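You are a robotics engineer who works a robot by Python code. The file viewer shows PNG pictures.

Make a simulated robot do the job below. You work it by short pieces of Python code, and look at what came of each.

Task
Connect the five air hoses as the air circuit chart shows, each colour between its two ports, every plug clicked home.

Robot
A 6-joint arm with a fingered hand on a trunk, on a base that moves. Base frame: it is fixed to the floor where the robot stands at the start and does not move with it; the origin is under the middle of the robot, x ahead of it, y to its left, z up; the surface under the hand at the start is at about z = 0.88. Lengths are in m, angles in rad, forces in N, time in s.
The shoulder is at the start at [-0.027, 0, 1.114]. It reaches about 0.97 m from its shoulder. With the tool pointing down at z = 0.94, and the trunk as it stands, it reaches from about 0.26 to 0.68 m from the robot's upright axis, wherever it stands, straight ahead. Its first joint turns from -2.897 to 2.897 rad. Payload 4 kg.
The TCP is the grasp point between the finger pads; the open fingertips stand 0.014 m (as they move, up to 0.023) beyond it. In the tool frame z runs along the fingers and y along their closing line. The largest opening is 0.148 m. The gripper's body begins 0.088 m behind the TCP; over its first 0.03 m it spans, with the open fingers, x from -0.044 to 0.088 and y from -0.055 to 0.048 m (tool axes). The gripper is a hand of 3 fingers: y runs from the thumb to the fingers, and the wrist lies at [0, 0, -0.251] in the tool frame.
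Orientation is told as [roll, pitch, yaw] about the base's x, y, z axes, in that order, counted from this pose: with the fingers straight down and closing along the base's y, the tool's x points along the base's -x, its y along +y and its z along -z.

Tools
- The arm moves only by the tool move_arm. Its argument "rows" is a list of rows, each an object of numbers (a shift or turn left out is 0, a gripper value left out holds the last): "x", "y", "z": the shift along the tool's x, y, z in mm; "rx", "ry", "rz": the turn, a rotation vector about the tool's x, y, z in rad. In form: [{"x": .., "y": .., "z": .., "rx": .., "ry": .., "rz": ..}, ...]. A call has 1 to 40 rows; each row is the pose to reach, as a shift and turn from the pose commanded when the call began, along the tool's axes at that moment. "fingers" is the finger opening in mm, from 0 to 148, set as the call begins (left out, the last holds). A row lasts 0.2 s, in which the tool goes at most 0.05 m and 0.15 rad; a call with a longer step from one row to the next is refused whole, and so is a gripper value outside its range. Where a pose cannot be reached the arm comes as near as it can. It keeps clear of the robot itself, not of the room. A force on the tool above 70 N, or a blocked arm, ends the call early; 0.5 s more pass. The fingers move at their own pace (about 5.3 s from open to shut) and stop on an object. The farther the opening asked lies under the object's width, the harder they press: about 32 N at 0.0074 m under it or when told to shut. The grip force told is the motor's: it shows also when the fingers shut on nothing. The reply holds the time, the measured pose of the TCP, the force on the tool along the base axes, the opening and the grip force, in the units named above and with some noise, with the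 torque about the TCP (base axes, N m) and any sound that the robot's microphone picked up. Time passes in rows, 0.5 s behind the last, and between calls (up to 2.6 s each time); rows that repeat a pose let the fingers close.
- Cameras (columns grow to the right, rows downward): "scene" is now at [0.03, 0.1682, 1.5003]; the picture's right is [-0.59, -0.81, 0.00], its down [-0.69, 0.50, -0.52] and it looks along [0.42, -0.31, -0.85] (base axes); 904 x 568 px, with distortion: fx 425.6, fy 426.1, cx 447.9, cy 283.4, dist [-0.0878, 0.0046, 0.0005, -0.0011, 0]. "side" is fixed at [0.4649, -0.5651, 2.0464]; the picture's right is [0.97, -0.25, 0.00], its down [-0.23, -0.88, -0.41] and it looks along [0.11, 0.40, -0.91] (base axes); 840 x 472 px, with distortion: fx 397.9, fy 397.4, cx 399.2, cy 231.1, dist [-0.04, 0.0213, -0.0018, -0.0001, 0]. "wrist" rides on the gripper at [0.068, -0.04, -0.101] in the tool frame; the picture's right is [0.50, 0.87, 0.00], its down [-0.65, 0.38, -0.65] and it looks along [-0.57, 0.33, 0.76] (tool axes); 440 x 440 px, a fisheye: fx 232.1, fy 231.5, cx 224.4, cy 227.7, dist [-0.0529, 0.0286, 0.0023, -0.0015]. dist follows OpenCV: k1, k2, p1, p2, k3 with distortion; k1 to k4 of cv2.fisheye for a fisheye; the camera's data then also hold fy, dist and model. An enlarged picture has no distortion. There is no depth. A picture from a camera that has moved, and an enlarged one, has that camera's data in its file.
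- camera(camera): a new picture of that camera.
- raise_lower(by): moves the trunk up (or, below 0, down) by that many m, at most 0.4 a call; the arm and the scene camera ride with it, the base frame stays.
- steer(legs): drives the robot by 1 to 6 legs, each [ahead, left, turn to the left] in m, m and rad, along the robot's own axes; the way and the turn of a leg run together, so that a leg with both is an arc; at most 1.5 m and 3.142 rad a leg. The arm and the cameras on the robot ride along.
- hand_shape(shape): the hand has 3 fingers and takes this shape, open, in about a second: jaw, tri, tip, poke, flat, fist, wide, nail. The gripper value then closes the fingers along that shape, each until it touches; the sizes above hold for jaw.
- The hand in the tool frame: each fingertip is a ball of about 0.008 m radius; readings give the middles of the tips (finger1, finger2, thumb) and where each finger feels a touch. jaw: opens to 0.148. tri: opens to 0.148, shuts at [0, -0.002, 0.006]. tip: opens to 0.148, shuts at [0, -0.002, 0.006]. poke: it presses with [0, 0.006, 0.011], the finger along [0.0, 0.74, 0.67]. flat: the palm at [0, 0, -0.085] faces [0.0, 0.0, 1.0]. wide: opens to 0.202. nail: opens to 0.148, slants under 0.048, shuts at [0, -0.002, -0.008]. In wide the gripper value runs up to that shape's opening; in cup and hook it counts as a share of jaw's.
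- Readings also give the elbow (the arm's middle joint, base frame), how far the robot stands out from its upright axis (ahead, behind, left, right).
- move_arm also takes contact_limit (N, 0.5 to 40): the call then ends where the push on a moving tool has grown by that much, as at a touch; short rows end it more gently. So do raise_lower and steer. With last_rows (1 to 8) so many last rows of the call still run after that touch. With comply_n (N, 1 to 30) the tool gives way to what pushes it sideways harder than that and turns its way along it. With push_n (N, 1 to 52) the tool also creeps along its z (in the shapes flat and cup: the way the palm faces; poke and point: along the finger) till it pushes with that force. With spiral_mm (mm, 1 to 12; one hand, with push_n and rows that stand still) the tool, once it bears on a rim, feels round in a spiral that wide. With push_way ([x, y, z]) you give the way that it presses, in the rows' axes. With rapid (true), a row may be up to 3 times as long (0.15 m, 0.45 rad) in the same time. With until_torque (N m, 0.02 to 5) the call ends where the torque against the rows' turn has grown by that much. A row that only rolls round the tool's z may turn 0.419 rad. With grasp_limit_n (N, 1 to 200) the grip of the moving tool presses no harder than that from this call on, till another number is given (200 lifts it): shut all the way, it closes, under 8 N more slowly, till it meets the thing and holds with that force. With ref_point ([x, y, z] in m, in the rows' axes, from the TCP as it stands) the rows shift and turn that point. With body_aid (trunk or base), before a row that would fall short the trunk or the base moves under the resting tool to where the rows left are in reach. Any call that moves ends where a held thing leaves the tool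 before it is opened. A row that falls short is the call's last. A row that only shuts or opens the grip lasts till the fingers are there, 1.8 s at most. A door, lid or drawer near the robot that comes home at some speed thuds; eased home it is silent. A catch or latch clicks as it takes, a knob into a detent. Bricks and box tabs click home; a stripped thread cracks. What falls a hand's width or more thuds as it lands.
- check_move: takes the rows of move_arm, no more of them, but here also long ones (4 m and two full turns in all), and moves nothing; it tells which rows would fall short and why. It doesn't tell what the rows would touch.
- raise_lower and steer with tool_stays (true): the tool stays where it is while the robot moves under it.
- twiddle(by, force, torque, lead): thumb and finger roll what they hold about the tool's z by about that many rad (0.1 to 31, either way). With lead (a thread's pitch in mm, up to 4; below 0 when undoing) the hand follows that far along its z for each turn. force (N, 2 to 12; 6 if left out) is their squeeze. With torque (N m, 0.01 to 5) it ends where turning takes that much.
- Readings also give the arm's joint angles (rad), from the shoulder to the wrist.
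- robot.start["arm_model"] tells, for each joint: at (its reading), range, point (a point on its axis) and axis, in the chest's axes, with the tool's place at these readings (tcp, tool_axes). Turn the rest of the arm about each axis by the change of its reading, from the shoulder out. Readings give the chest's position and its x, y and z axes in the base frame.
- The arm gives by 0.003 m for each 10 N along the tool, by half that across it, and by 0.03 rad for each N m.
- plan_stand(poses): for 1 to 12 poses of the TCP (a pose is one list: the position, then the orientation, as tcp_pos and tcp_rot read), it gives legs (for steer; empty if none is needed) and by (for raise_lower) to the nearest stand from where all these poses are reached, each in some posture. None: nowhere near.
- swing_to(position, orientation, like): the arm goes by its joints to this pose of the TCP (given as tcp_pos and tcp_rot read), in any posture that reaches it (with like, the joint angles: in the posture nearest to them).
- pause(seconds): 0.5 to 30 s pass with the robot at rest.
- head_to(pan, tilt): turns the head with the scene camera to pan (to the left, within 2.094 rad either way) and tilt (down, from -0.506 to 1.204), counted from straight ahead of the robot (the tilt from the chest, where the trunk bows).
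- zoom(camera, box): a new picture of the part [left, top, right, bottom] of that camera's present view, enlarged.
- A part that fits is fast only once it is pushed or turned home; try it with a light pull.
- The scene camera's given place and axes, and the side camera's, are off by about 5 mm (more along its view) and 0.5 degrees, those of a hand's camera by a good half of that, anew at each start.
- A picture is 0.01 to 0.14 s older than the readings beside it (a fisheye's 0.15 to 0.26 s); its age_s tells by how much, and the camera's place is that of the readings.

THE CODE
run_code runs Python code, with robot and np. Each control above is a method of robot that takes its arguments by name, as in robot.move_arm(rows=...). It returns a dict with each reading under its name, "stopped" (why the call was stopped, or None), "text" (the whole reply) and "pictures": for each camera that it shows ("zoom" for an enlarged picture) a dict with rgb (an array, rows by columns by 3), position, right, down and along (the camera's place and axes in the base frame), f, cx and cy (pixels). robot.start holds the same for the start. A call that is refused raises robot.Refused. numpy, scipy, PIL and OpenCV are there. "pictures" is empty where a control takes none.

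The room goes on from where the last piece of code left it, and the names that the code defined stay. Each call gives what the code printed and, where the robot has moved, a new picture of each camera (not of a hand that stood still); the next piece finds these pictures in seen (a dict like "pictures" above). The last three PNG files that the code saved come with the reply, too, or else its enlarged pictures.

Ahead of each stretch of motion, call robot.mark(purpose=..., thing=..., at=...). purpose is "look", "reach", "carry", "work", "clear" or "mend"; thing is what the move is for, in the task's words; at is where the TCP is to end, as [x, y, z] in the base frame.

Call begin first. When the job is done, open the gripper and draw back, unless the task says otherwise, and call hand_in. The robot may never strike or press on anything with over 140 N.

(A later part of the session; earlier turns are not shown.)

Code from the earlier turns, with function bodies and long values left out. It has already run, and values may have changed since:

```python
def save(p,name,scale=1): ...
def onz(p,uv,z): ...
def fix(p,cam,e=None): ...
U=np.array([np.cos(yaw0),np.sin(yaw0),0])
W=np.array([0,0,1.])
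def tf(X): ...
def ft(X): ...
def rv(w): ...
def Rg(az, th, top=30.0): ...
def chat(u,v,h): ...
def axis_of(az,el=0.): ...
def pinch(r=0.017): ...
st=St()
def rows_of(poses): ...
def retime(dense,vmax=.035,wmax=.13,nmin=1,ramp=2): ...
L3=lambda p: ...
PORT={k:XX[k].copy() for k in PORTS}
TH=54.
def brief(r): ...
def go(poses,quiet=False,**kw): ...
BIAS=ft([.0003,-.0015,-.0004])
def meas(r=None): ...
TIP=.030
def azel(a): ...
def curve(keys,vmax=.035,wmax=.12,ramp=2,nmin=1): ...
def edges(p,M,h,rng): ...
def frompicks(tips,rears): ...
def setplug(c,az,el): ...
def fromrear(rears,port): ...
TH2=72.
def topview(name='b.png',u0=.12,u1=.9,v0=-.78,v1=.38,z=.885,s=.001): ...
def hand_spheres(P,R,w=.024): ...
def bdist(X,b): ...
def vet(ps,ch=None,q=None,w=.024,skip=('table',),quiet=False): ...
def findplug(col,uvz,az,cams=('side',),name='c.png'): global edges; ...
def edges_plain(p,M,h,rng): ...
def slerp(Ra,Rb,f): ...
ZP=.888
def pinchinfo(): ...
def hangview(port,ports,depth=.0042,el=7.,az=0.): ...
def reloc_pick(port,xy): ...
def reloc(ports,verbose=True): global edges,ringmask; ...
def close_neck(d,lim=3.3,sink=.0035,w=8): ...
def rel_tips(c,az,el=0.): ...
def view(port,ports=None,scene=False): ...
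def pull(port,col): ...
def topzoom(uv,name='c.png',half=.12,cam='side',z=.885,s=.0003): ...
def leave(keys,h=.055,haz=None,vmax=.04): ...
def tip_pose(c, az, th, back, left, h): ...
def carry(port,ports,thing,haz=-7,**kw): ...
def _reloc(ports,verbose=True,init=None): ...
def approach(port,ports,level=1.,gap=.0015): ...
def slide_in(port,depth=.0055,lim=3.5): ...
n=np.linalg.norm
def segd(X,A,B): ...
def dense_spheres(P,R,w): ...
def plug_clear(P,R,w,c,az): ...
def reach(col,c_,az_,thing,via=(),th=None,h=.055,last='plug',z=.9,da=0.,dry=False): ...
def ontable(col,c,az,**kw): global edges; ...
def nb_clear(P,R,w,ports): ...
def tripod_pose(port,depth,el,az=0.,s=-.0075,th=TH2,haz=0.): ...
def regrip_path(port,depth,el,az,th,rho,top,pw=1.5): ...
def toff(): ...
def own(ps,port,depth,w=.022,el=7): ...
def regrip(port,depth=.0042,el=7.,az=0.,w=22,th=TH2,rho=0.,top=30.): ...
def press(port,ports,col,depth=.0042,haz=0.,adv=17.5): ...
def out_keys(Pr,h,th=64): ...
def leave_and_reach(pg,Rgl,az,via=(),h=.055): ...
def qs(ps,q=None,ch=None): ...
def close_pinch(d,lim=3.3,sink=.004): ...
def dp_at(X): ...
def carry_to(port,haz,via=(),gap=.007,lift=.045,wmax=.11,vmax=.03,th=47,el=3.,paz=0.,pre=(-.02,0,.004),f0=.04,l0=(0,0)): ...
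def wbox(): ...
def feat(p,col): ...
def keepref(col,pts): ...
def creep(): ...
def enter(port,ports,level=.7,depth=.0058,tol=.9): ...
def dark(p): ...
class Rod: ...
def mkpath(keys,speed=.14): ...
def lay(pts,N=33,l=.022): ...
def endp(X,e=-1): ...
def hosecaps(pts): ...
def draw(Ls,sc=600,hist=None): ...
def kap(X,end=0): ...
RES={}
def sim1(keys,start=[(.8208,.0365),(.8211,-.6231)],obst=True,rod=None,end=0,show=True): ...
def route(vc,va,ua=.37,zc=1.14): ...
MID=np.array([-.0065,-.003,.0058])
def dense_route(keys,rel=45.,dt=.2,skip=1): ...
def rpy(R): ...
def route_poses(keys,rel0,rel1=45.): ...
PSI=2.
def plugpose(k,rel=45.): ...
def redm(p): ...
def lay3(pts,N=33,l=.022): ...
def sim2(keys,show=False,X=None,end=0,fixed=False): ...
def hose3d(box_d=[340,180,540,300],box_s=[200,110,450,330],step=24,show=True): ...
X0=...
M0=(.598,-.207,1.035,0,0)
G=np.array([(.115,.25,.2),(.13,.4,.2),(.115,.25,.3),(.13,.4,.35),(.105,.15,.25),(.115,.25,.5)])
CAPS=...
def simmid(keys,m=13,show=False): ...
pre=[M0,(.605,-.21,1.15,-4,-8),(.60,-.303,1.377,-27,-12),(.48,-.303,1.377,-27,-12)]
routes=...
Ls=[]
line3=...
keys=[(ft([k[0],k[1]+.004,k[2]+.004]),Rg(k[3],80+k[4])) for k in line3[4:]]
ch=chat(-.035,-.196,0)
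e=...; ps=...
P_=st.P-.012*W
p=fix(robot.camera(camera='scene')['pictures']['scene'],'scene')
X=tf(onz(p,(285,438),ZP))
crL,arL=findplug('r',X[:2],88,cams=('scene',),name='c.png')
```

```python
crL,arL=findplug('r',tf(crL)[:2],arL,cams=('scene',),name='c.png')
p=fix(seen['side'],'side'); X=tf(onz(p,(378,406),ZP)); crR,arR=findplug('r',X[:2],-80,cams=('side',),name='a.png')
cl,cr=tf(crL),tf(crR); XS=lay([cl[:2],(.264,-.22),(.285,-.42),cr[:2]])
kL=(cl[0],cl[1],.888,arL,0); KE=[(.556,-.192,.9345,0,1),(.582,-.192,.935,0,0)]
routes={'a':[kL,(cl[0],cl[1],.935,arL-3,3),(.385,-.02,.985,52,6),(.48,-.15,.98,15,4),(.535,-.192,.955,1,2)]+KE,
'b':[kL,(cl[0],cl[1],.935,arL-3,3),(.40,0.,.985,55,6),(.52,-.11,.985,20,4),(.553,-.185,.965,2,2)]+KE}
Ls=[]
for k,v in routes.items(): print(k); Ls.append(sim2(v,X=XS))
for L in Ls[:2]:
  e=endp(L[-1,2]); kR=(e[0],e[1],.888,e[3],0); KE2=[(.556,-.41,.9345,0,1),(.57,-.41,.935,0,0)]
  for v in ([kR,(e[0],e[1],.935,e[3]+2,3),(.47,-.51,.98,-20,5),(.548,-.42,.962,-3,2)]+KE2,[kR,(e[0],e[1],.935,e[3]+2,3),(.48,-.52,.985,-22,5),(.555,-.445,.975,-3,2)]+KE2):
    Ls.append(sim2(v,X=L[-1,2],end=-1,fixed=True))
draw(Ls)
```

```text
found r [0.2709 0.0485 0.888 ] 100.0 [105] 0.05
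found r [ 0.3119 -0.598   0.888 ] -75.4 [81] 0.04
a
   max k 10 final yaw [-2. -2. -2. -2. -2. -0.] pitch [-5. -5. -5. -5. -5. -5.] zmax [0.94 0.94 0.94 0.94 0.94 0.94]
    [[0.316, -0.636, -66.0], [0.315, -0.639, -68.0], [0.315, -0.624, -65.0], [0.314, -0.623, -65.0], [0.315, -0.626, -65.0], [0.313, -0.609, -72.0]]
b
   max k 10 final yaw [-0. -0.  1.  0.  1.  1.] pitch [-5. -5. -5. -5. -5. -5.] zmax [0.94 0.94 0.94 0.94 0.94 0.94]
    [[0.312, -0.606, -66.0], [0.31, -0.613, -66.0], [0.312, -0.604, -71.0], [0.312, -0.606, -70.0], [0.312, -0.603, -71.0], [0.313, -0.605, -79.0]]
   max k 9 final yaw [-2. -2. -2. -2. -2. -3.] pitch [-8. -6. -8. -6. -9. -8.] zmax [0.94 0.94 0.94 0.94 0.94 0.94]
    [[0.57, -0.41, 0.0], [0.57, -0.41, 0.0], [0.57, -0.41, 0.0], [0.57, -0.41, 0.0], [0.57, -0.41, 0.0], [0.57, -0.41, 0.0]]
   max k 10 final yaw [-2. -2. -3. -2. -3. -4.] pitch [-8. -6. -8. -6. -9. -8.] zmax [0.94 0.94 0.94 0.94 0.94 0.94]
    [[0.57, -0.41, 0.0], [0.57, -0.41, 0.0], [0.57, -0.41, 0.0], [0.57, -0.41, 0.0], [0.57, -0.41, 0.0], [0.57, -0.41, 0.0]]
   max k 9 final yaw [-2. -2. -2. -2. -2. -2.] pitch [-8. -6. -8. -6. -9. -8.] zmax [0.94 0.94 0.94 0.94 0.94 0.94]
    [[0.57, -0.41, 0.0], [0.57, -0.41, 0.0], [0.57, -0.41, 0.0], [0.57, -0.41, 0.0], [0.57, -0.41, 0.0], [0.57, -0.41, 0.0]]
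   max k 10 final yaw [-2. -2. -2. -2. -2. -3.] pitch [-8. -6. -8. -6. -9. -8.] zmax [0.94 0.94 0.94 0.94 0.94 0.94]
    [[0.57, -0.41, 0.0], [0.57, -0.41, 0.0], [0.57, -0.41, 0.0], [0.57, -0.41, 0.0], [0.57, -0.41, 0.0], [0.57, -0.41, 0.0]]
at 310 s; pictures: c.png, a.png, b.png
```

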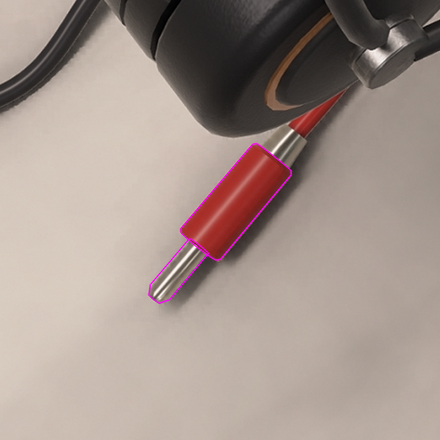

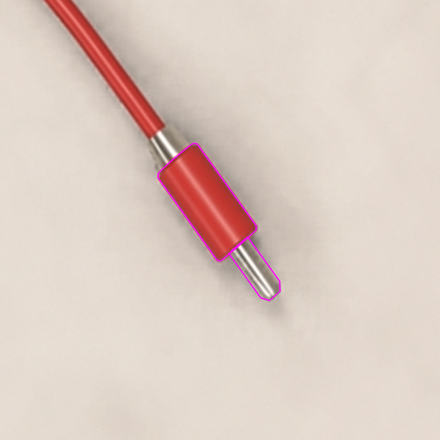

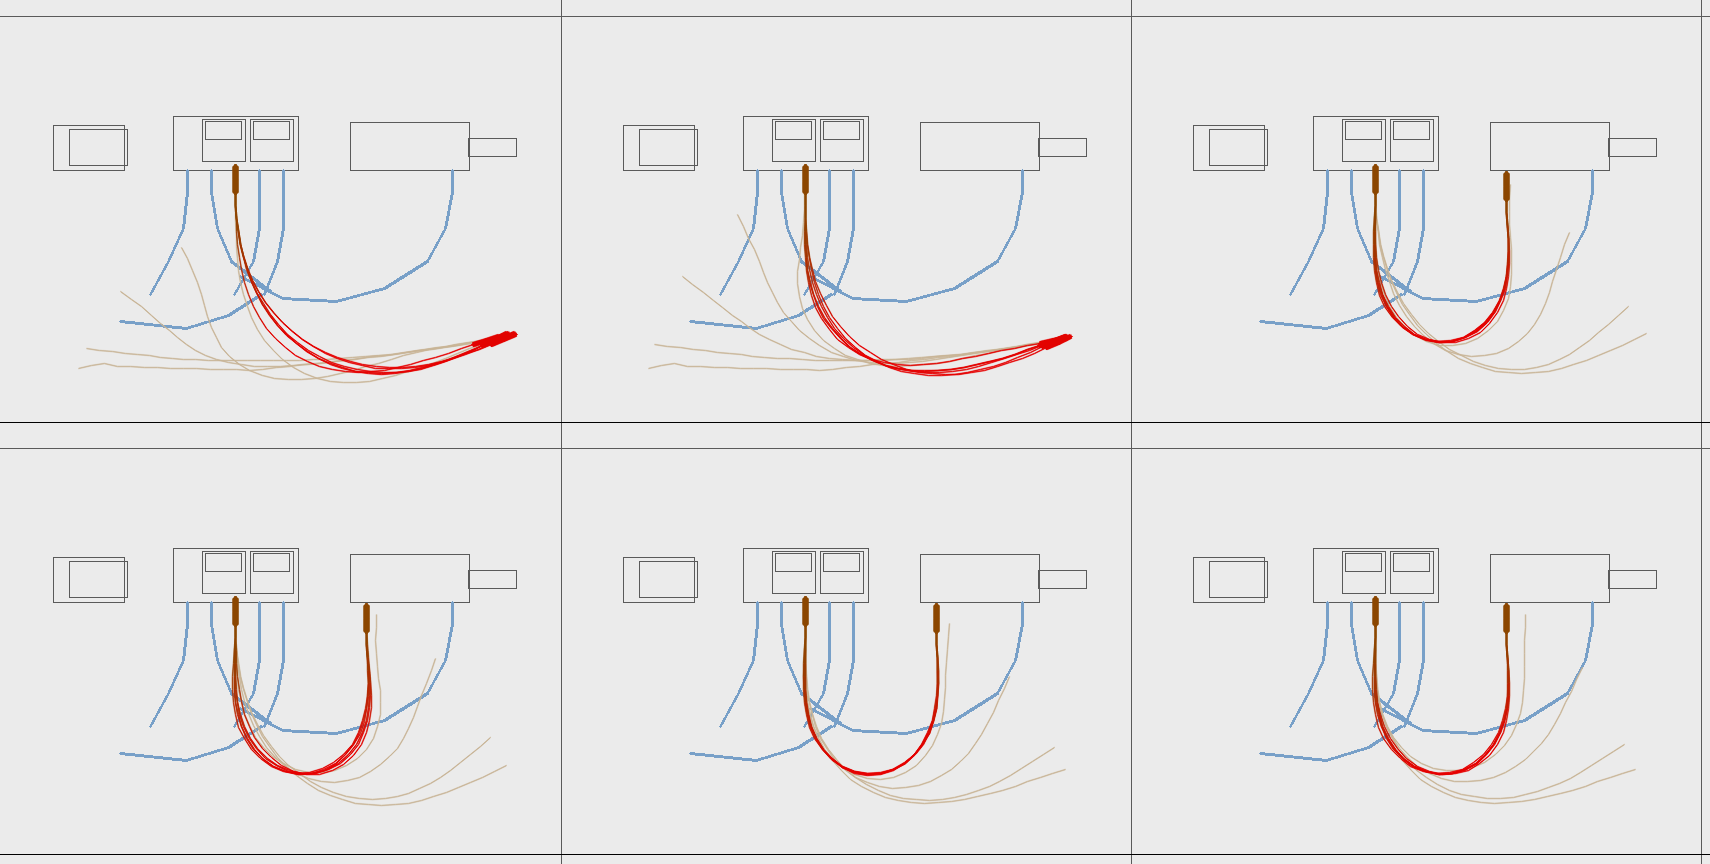

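```python
Rgl=Rg(arL+1.8,53,27); pg=crL+ft([.0015,.0,0])-.008*axis_of(arL)-Rgl@pinch(.017); pg[2]=.9015
ps=curve([(st.P+ft([.004,.008,.05]),Rg(-80,52)),(ft([.385,-.20,1.0]),Rg(-42,50)),(ft([.45,-.09,1.01]),Rg(8,50)),(ft([.385,.015,.99]),Rg(60,51)),(pg-.015*axis_of(arL)+.035*W,Rgl),(pg,Rgl)],vmax=.04,wmax=.135,ramp=3); e=vet(ps)
t=robot.check_move(rows=rows_of(ps))['text']; print(t)
if e[0]<1e-3 and e[1]<.45 and t.startswith('every row'):
    robot.mark(purpose='reach',thing='red hose plug (left end)',at=L3(pg))
    r=go(ps+[ps[-1]])
    c,az,d=ontable('r',crL,arL,z=.8885-(meas(r)[0]-st.P)[2])
```

```text
rows 29 ik err 0.0000 max dq 0.30 qmin [-0.73  0.15  2.24 -1.92 -1.14  0.47] qmax [-0.23  0.55  2.43  2.1  -0.41  1.59] {'table': (11, 'f2pip', 28)}
would fall short: row 26 (row 26: joint 3 at its end (1 is at the shoulder); short by 0.022 m and 5.76 rad; another posture of the arm reaches the last pose; with body_aid the robot looks for a place from which the rows are in reach)
fingertips at the last pose, as now bent (base frame): [[0.255, 0.101, 0.911], [0.277, 0.089, 0.885], [0.244, 0.077, 0.887]]
at 310 s; pictures: scene, wrist, side
```

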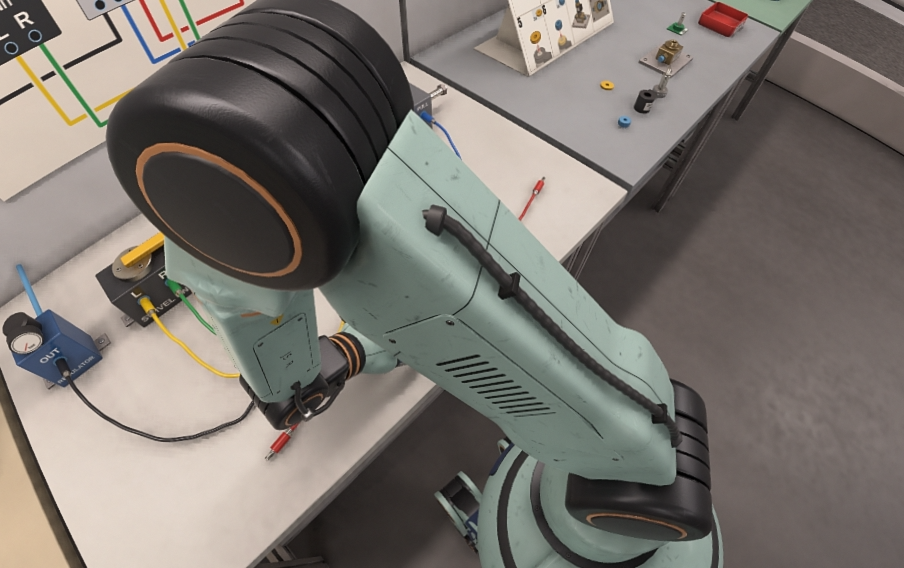

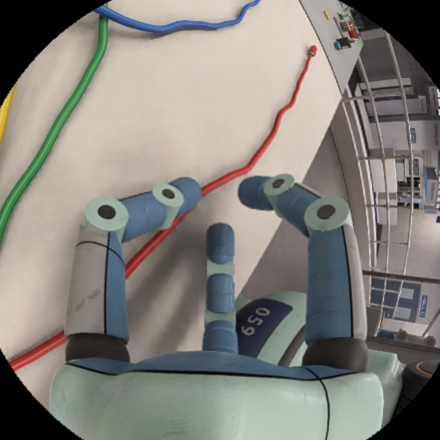

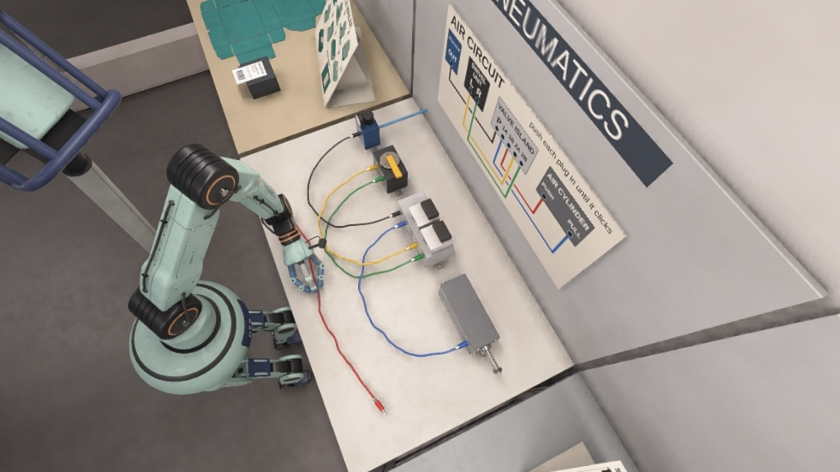

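```python
_rows_of=rows_of
def rows_of(ps):
    rows=_rows_of(ps); prev=np.zeros(3)
    for w in rows:
        v=np.array([w.get(k,0.) for k in ('rx','ry','rz')])
        if n(v-prev)>np.pi: v=v-2*np.pi*v/n(v); w.update(rx=float(v[0]),ry=float(v[1]),rz=float(v[2]))
        prev=v
    return rows
t=robot.check_move(rows=rows_of(ps))['text']; print(t)
if t.startswith('every row'):
    robot.mark(purpose='reach',thing='red hose plug (left end)',at=L3(pg))
    r=go(ps+[ps[-1]])
    c,az,d=ontable('r',crL,arL,z=.8885-(meas(r)[0]-st.P)[2])
```

```text
every row is in reach
fingertips at the last pose, as now bent (base frame): [[0.255, 0.101, 0.911], [0.277, 0.089, 0.885], [0.244, 0.077, 0.887]]
t 316.8 tcp [0.269  0.0403 0.8993] err [-5.1 -0.7 -2.2] rot [-0.003 -0.004  0.   ] F [-0.9 -0.3  6.7] w 0.0245 g 0.1 q [-0.27  0.55  2.25 -1.85 -0.92  1.36]
    tips [[17.3, 10.4, 6.1], [-16.5, 10.1, 4.8], [-0.2, -19.1, 5.0]] touch [None, [-0.0231, 0.009, 0.0108], [-0.0042, -0.0196, 0.0139]]
on table [0.2748 0.0511 0.8907] 99.9 [83] 0.16 hand should go: along 2.0 left -2.4
at 317 s; pictures: scene, wrist, side, c.png
```

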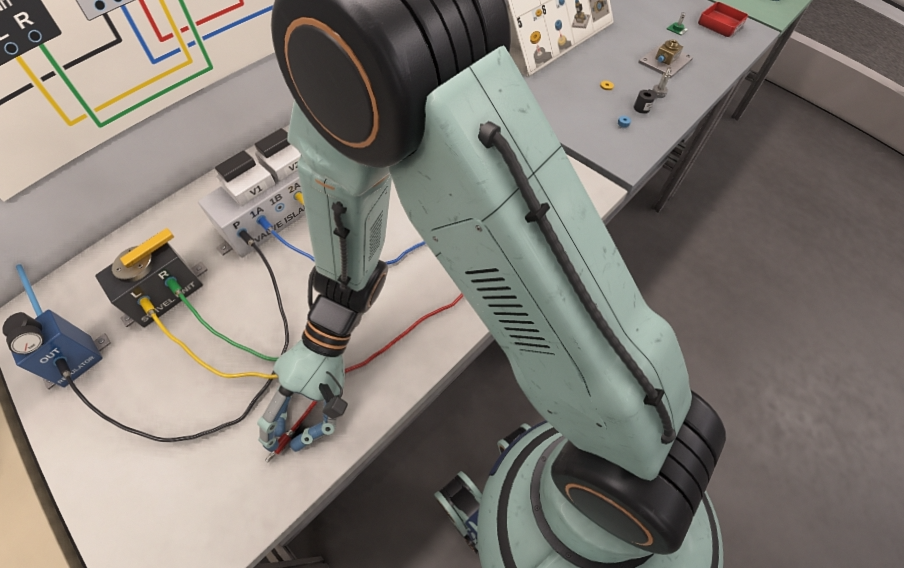

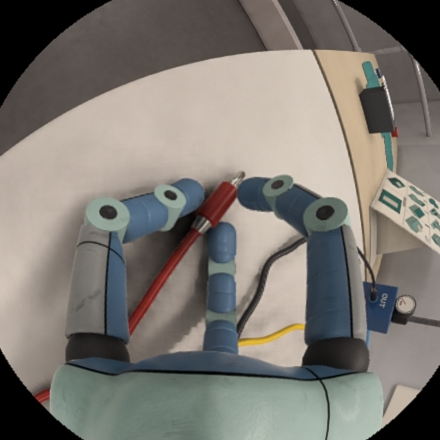

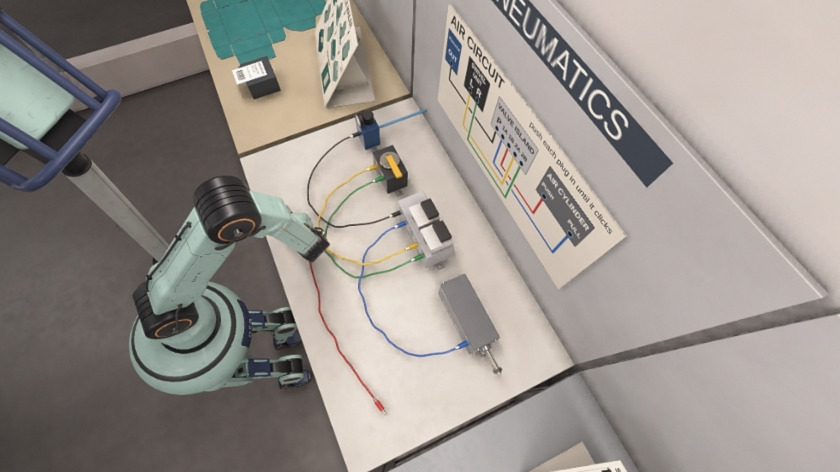

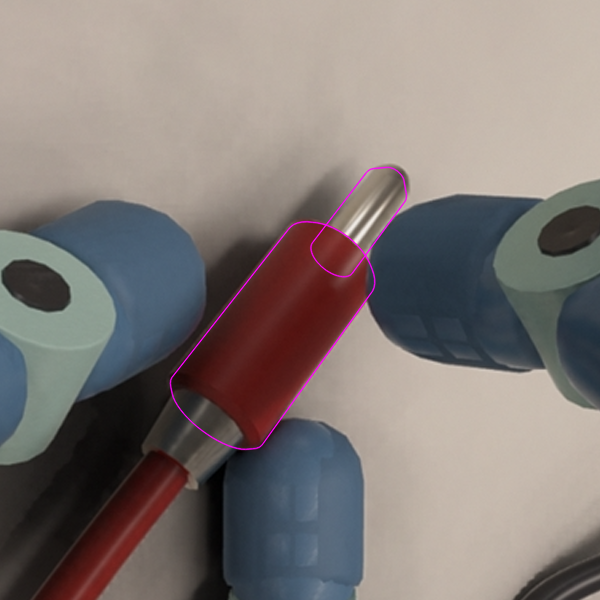

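```python
import inspect
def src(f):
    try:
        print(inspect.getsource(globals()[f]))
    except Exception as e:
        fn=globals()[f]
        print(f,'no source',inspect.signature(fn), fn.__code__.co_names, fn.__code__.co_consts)
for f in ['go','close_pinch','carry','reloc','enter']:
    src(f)
```

```text
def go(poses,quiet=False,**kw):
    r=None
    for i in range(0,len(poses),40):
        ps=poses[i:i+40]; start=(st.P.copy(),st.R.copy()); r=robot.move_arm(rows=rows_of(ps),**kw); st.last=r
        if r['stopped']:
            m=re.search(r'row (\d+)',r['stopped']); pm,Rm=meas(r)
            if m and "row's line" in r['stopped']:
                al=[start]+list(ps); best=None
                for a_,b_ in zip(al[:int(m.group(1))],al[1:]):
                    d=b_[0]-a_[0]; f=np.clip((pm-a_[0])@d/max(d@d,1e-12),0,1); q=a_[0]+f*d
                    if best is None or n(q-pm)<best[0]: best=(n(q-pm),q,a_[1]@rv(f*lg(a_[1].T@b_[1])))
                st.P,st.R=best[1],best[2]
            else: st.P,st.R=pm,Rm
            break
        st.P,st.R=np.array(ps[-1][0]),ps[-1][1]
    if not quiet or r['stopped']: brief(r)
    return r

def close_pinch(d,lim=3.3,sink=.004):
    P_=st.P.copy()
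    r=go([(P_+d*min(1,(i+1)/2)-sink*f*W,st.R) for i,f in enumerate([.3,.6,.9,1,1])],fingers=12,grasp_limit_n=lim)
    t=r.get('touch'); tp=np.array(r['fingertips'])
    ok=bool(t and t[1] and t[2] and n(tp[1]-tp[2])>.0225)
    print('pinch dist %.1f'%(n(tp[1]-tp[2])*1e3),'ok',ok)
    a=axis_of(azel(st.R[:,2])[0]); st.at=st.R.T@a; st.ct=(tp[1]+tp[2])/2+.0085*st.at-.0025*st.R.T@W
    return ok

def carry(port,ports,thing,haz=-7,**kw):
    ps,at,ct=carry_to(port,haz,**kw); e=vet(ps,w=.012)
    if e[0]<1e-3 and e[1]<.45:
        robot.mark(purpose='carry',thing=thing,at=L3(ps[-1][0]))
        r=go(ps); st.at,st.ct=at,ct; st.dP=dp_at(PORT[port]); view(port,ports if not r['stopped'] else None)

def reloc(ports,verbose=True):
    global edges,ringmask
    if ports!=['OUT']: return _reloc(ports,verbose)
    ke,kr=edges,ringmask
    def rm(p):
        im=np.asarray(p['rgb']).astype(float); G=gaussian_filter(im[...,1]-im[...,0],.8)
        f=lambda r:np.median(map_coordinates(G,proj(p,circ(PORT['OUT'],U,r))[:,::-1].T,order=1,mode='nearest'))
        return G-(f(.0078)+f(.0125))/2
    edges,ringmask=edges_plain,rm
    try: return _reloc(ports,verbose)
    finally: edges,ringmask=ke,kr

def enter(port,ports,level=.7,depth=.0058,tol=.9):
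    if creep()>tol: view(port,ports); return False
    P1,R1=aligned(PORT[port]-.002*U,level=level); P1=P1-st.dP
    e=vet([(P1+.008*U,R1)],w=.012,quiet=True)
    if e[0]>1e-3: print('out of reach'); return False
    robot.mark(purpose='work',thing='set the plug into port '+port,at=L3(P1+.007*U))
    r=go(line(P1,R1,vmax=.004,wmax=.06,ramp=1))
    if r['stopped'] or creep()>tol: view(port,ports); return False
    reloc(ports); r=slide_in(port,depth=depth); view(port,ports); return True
at 317 s; pictures: none, as the robot has not moved
```

```python
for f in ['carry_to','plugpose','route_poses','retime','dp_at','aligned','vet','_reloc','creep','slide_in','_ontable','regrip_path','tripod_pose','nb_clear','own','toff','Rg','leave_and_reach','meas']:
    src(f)
print(PSI,TH,TH2,MID,TIP)
print(tf(st.P),tf(meas(st.last)[0]),d,tf(c),az)
```

```text
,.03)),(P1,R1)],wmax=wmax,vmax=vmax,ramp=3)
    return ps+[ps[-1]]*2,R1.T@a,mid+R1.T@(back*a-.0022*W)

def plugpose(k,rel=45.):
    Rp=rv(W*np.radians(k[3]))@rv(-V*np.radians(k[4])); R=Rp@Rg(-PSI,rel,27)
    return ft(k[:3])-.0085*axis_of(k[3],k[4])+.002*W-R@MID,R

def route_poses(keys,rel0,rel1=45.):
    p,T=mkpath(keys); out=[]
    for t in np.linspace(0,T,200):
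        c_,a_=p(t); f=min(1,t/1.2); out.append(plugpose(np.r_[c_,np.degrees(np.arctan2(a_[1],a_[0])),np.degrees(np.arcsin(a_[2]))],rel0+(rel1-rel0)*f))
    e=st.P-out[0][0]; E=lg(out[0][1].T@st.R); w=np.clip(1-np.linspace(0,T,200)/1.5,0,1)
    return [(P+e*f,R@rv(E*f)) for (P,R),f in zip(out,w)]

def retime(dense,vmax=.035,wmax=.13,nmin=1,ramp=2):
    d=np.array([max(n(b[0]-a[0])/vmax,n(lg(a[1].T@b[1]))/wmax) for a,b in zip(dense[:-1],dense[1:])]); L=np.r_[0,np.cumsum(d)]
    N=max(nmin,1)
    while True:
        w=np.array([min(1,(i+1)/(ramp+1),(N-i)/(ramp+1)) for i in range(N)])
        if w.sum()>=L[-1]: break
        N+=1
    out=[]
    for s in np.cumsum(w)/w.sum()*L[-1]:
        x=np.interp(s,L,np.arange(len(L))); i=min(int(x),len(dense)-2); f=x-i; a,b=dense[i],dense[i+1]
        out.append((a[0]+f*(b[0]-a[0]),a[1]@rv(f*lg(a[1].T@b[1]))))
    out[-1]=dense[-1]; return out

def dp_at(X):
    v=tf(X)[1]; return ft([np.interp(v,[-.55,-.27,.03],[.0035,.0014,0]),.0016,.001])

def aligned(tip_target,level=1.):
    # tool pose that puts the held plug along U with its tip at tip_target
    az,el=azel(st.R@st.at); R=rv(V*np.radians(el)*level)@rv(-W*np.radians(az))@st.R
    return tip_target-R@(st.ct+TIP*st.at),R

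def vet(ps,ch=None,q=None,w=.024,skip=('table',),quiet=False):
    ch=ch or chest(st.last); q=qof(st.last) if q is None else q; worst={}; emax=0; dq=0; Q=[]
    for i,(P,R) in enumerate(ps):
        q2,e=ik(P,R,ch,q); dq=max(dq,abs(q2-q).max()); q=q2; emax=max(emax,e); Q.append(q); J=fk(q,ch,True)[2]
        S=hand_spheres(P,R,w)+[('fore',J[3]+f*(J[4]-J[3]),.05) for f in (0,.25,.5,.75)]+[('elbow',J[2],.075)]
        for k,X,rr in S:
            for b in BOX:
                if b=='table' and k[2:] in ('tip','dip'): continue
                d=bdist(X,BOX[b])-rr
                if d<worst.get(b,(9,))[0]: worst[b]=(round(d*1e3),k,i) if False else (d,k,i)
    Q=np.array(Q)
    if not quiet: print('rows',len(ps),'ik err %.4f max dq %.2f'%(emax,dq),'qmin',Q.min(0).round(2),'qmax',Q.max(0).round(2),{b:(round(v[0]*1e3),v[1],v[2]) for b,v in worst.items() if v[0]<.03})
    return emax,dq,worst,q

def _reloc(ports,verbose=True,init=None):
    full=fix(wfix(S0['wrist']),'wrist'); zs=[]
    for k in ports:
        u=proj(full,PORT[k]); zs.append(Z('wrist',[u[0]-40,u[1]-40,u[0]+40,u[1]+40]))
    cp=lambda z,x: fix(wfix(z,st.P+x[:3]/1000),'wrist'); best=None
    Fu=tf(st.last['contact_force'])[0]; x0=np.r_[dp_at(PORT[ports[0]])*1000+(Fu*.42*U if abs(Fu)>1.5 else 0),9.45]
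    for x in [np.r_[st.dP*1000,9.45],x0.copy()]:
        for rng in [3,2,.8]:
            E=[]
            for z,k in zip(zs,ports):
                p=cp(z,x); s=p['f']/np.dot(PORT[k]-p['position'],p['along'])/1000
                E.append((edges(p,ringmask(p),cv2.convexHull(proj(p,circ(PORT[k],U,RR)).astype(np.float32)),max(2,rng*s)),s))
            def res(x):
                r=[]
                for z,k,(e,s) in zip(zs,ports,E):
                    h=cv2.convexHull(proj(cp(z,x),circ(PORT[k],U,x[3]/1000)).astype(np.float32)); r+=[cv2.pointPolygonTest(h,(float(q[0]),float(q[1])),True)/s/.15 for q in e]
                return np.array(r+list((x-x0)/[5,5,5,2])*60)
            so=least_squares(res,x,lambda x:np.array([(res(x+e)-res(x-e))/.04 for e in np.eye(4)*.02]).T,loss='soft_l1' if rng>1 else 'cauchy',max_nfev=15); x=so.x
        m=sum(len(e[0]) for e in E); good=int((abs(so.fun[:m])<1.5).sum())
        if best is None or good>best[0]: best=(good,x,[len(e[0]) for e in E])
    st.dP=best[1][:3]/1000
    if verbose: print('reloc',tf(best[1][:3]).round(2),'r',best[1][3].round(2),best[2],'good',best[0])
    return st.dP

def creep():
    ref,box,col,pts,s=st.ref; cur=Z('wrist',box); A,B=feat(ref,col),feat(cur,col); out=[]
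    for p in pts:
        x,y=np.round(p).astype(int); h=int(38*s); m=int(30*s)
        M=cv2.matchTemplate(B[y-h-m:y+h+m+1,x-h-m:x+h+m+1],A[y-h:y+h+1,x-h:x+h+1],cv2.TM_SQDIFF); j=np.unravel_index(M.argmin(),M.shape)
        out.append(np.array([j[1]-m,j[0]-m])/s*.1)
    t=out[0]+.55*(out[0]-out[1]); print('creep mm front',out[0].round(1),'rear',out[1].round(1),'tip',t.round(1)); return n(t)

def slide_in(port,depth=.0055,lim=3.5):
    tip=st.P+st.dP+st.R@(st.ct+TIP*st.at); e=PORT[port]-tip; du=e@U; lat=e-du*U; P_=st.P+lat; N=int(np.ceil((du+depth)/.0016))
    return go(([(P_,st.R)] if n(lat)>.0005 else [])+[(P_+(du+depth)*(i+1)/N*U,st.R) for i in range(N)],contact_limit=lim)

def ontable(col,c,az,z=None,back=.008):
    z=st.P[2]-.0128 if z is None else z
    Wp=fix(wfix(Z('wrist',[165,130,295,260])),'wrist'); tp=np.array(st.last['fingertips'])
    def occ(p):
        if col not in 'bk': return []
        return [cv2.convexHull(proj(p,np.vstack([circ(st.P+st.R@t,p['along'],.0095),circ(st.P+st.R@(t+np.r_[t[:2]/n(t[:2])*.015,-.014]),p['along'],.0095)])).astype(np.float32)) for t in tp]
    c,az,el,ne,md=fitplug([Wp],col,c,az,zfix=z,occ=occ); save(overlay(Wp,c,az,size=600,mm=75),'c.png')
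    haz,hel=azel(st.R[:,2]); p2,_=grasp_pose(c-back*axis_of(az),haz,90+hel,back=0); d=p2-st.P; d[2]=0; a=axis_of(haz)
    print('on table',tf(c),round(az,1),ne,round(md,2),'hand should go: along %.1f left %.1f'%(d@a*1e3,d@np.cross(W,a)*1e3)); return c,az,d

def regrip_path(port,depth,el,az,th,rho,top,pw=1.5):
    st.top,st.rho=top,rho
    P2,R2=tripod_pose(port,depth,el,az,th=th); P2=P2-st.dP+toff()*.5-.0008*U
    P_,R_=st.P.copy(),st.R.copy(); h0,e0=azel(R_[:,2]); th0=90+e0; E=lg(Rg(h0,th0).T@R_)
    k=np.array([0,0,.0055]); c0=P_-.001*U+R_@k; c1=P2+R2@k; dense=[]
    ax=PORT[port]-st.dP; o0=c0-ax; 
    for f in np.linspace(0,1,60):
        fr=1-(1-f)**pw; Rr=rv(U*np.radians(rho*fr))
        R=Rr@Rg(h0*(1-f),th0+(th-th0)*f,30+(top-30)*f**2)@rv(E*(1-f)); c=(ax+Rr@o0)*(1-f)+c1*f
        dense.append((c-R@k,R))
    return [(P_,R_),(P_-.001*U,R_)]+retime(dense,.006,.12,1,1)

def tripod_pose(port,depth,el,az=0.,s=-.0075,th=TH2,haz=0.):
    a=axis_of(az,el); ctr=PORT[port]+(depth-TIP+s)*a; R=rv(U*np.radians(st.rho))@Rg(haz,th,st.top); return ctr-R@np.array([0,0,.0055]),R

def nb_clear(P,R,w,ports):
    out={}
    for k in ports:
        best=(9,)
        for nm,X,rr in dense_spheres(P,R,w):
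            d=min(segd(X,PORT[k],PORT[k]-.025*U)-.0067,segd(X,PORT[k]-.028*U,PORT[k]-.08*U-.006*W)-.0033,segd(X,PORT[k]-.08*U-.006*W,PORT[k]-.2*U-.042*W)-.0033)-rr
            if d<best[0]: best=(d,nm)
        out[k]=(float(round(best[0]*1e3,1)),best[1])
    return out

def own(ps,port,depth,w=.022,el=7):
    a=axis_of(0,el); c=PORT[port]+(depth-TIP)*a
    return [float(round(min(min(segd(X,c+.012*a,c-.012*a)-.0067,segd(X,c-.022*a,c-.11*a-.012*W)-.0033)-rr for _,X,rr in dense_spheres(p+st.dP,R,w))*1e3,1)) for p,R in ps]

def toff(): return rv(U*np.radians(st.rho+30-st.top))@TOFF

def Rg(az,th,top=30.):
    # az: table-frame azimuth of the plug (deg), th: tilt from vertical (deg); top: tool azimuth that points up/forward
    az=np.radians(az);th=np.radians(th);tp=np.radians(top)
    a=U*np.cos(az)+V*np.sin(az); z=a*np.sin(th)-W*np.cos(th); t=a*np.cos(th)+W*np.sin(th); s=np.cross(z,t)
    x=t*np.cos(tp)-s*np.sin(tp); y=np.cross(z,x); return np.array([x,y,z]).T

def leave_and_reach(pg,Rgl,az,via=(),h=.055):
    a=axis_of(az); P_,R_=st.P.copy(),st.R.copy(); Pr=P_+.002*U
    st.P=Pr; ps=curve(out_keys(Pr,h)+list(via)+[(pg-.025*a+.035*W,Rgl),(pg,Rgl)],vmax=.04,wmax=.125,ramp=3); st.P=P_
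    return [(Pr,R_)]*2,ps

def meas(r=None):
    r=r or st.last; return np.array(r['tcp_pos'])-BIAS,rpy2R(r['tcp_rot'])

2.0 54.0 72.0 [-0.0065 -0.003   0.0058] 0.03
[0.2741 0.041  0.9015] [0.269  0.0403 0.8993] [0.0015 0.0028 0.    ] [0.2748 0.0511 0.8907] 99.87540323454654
at 317 s; pictures: none, as the robot has not moved
```

```python
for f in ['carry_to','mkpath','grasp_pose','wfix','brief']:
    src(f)
r=robot.camera(camera='wrist'); save(r['pictures']['wrist']['rgb'],'a.png')
r=robot.camera(camera='side'); save(r['pictures']['side']['rgb'],'b.png')
c,az,d=ontable('r',c,az,z=.8907)
print(BIAS)
```

```text
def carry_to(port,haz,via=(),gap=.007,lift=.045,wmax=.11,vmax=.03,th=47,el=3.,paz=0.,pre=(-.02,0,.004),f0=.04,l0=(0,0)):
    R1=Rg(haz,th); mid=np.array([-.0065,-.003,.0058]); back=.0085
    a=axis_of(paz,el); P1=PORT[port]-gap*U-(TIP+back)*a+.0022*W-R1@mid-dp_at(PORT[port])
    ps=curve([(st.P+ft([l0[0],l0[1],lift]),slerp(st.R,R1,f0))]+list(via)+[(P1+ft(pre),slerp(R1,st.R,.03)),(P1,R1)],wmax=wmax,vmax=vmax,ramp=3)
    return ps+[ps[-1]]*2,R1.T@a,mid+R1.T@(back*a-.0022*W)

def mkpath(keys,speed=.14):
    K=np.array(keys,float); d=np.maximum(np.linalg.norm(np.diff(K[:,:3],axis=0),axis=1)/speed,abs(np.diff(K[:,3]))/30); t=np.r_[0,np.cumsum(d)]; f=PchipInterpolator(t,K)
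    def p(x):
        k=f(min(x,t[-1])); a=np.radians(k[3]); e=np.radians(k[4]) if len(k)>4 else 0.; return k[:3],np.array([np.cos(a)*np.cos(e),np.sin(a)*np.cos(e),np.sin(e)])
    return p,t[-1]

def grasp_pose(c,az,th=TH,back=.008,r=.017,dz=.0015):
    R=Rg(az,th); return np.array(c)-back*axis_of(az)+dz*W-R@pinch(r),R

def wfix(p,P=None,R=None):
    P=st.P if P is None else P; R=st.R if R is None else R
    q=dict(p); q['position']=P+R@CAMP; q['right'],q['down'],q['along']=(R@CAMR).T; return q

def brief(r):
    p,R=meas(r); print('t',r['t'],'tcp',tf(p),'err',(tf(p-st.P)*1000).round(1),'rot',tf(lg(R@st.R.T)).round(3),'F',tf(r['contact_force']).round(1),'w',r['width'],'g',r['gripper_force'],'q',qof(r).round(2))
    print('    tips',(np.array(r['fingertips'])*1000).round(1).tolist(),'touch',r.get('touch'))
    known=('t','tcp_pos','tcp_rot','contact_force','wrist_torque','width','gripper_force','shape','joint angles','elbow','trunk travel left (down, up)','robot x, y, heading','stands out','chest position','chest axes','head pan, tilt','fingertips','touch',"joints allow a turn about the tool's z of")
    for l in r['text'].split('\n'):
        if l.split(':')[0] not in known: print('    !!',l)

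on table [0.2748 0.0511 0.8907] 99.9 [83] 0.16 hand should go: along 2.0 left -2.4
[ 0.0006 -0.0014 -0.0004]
at 317 s; pictures: a.png, b.png, c.png
```

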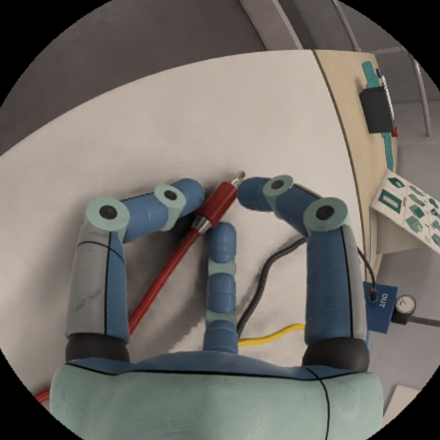

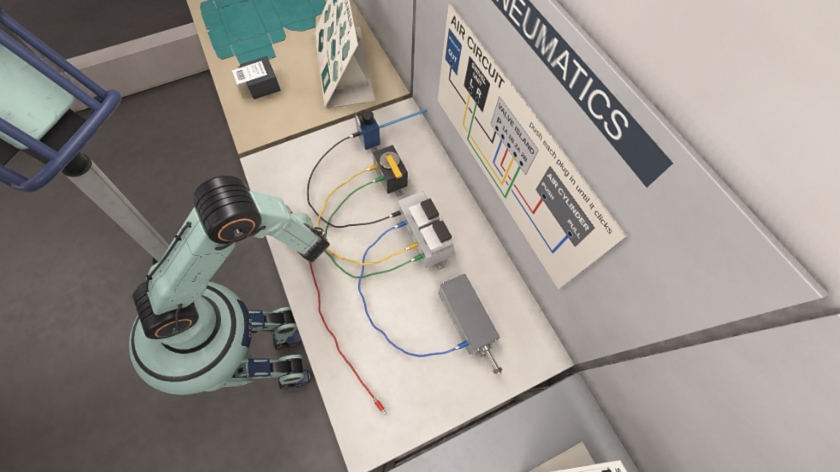

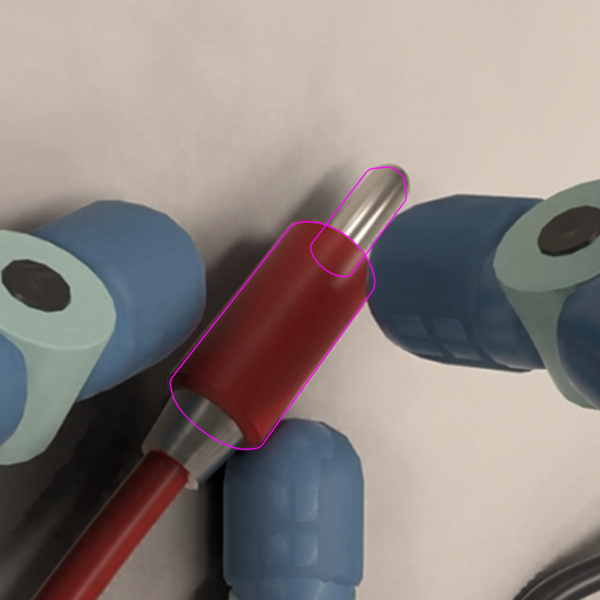

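```python
dp_old=dp_at; OFF=ft([-.003,-.001,-.0035])
def dp_at(X): return dp_old(X)+OFF
PSI=1.
keys=[(.2748,.0511,.8907,100,0),(.277,.055,.935,97,3),(.40,0,.985,55,6),(.52,-.11,.985,20,4),(.550,-.183,.968,2,2)]
fin=tf(PORT['1B']-.008*U-TIP*axis_of(0,2)-dp_at(PORT['1B'])); print(fin)
keys.append(tuple(fin)+(0,2))
ps=retime(route_poses(keys,53,46),.03,.11,1,3); e=vet(ps,w=.012)
print([nb_clear(p+dp_at(PORT['1B']),R,.012,['1A','2A']) for p,R in ps[-5:]], azel(ps[-1][1][:,2]))
if e[0]<1e-3 and e[1]<.45:
    robot.mark(purpose='reach',thing='left plug of the red hose',at=L3(st.P+d*.8))
    ok=close_pinch(d*.8,sink=.0008)
```

```text
[ 0.5598 -0.1922  0.9367]
rows 22 ik err 0.0000 max dq 0.22 qmin [-0.28  0.23  2.09 -1.85 -0.95  0.99] qmax [-0.19  0.53  2.37  0.12 -0.31  1.61] {'valve': (21, 'f1tip', 21), 'table': (18, 'f2pip', 0)}
[{'1A': (36.9, 'f2tip'), '2A': (61.9, 'f2dip+')}, {'1A': (29.6, 'thtip'), '2A': (41.6, 'f2dip')}, {'1A': (19.9, 'thdip'), '2A': (22.5, 'f2dip')}, {'1A': (8.6, 'thdip'), '2A': (10.1, 'f2dip')}, {'1A': (4.1, 'thdip'), '2A': (4.7, 'f2dip+')}] (np.float64(-0.9679685654483423), np.float64(-42.000294792988065))
t 317.9 tcp [0.2718 0.0412 0.8978] err [-3.9 -1.8 -2.9] rot [-0.003 -0.004 -0.002] F [ 0.1 -0.1  3.6] w 0.0164 g 2.9 q [-0.27  0.55  2.24 -1.84 -0.92  1.36]
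    tips [[10.7, 6.6, 4.2], [-11.6, 9.1, 5.5], [0.0, -13.8, 5.2]] touch [None, [-0.0102, 0.0029, 0.0065], [-0.0034, -0.0119, 0.0092]]
pinch dist 25.7 ok True
at 318 s; pictures: scene, wrist, side
```

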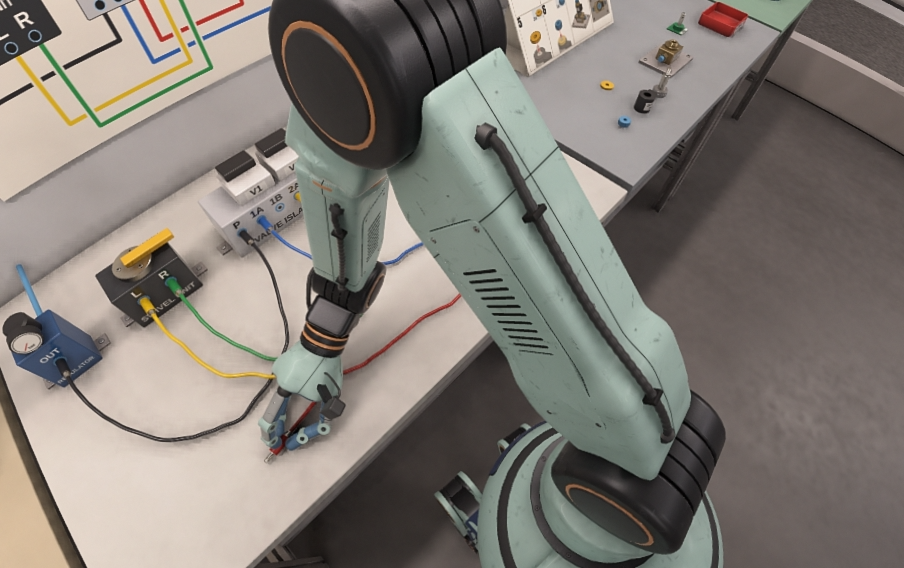

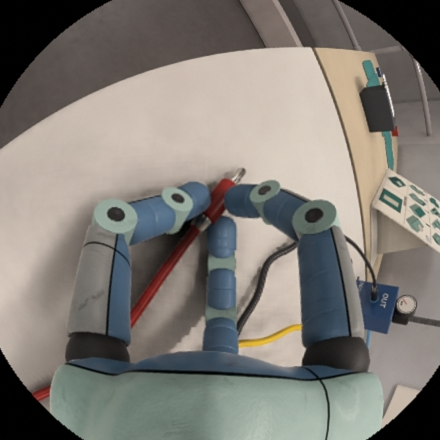

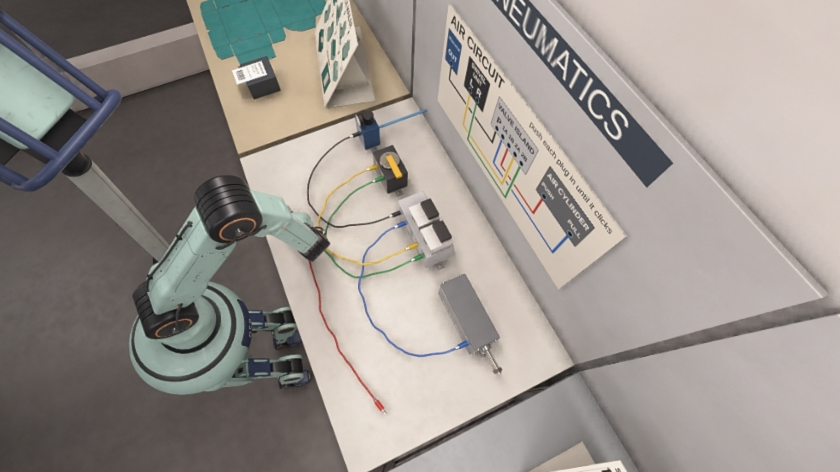

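```python
ps=retime(route_poses(keys,53,46),.028,.10,1,3); ps=ps+[ps[-1]]*2; e=vet(ps,w=.012)
if e[0]<1e-3 and e[1]<.45:
    robot.mark(purpose='carry',thing='left plug of the red hose to port 1B',at=L3(ps[-1][0]))
    r=go(ps); a=axis_of(0,2); st.at=st.R.T@a; st.ct=MID+st.R.T@(.0085*a-.002*W); st.dP=meas(r)[0]-st.P+ft([0,.001,0])
    view('1B',['1B'] if not r['stopped'] else None)
```

```text
rows 25 ik err 0.0000 max dq 0.20 qmin [-0.28  0.23  2.09 -1.85 -0.95  0.99] qmax [-0.19  0.53  2.37  0.12 -0.31  1.62] {'valve': (21, 'f1tip', 22), 'table': (17, 'f2pip', 0)}
t 323.0 tcp [ 0.5485 -0.1937  0.9462] err [-3.3 -1.8 -1.4] rot [-0.006 -0.005  0.001] F [ 0.1 -0.   0.1] w 0.0161 g 3.3 q [-0.18  0.44  2.1   0.1  -0.39  1.  ]
    tips [[10.7, 6.6, 4.2], [-12.9, 7.9, 5.3], [0.1, -14.6, 4.3]] touch [None, [-0.01, 0.0015, 0.0058], [-0.0041, -0.0104, 0.0062]]
    !! mean force: [-0.05, 0.23, 0.12]
reloc [-1.69 -0.17 -1.77] r 9.33 [105] good 103
model px: w tip [489. 242.] rear [186. 625.]  d tip [1324.  300.] rear [925. 473.]
predicted tip - port [-7.7 -0.8  0.7] azel 0.0 2.0
at 323 s; pictures: scene, wrist, side, a.png
```

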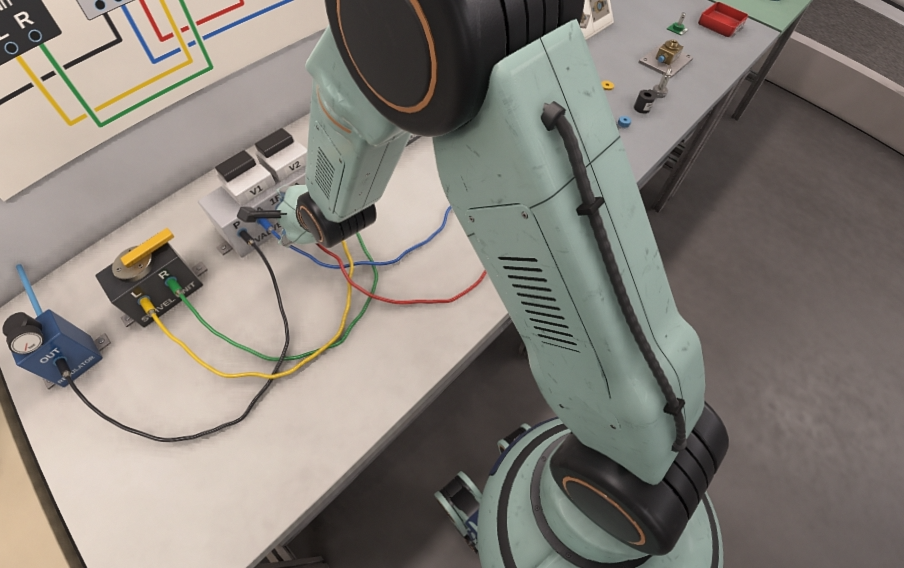

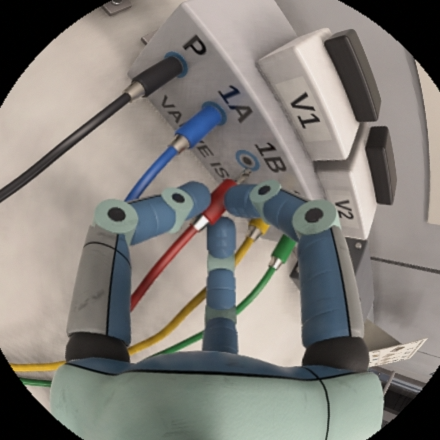

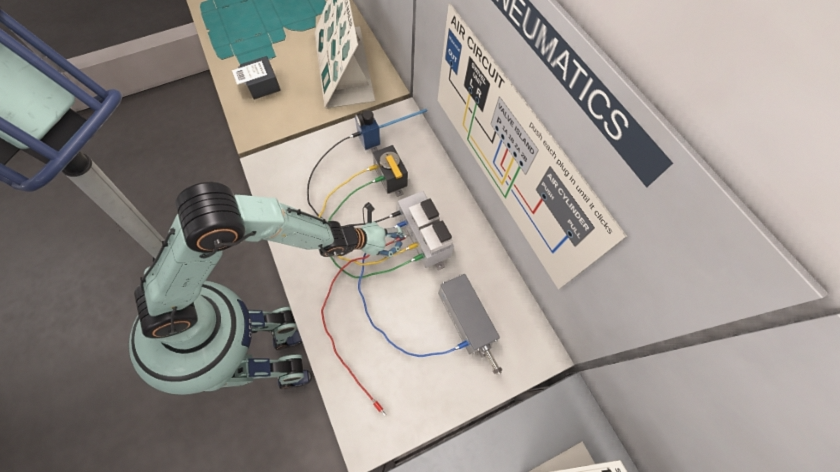

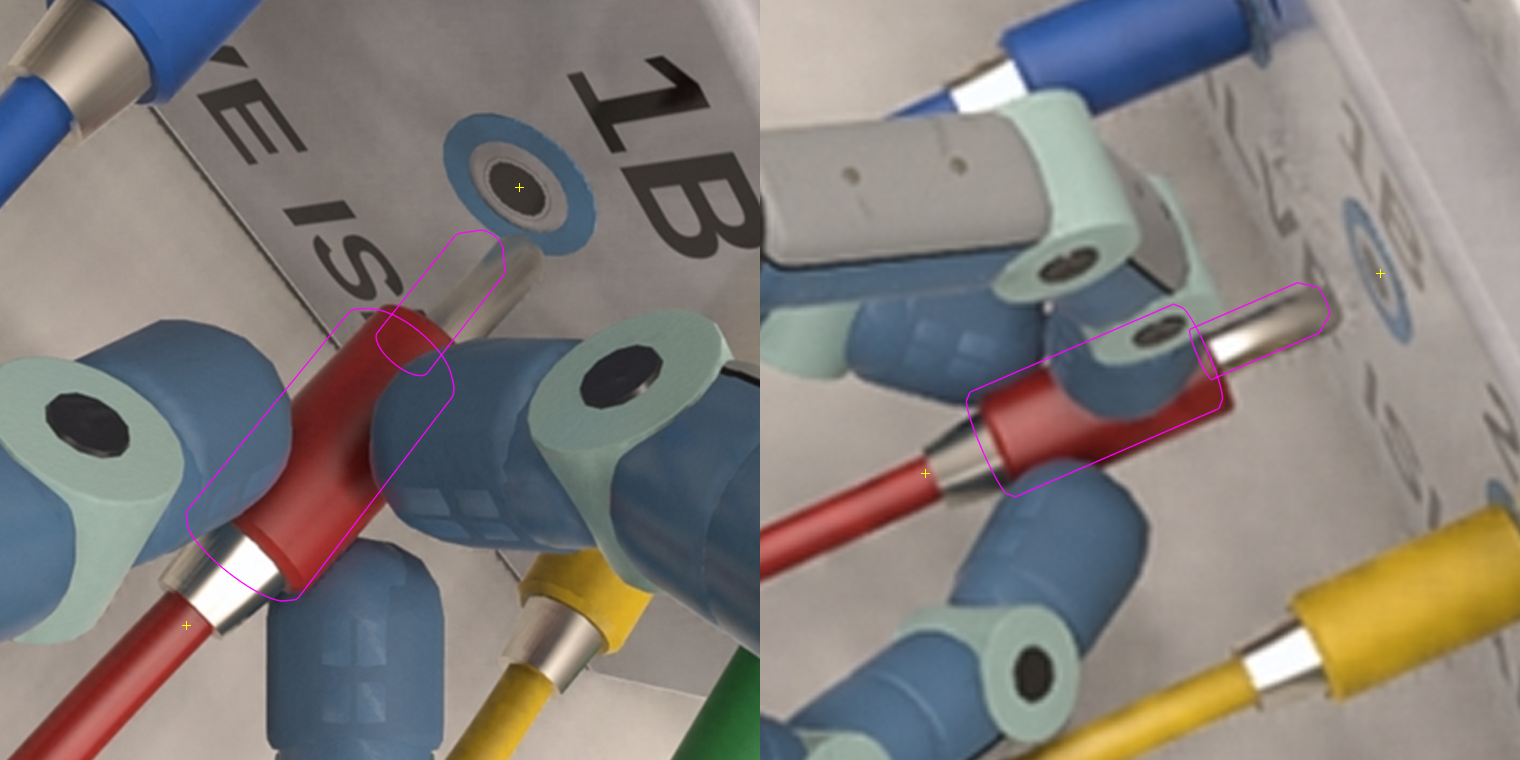

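```python
keepref('r',[(392,312),(245,535)])
g=frompicks(dict(w=(529,246),d=(1333,303)),dict(w=(191,610),d=(934,477))); setplug(*g)
enter('1B',['1B'],level=1.,depth=.0062)
```

```text
picks: len 51.6 [0.52 0.52] [0.37 0.37] azel [-1.9  7.9] tip [ 0.5886 -0.1943  0.9398]
creep mm front [0. 0.] rear [0. 0.] tip [0. 0.]
t 324.2 tcp [ 0.5537 -0.1911  0.9474] err [-4.4 -0.7 -0.9] rot [-0.004 -0.001 -0.003] F [-0.5  0.1  0.1] w 0.0161 g 2.8 q [-0.18  0.44  1.99  0.09 -0.13  0.98]
    tips [[10.7, 6.6, 4.2], [-12.9, 7.9, 5.3], [0.1, -14.6, 4.3]] touch [None, [-0.011, 0.0026, 0.0055], [-0.0043, -0.0105, 0.0059]]
creep mm front [0.6 0. ] rear [-0.2  0. ] tip [1. 0.]
reloc [-1.81 -0.47 -1.74] r 9.25 [64] good 64
model px: w tip [505. 246.] rear [163. 612.]  d tip [1323.  303.] rear [924. 470.]
predicted tip - port [-2.1 -0.3  0. ] azel 0.0 0.0
at 325 s; pictures: scene, wrist, side, a.png
```

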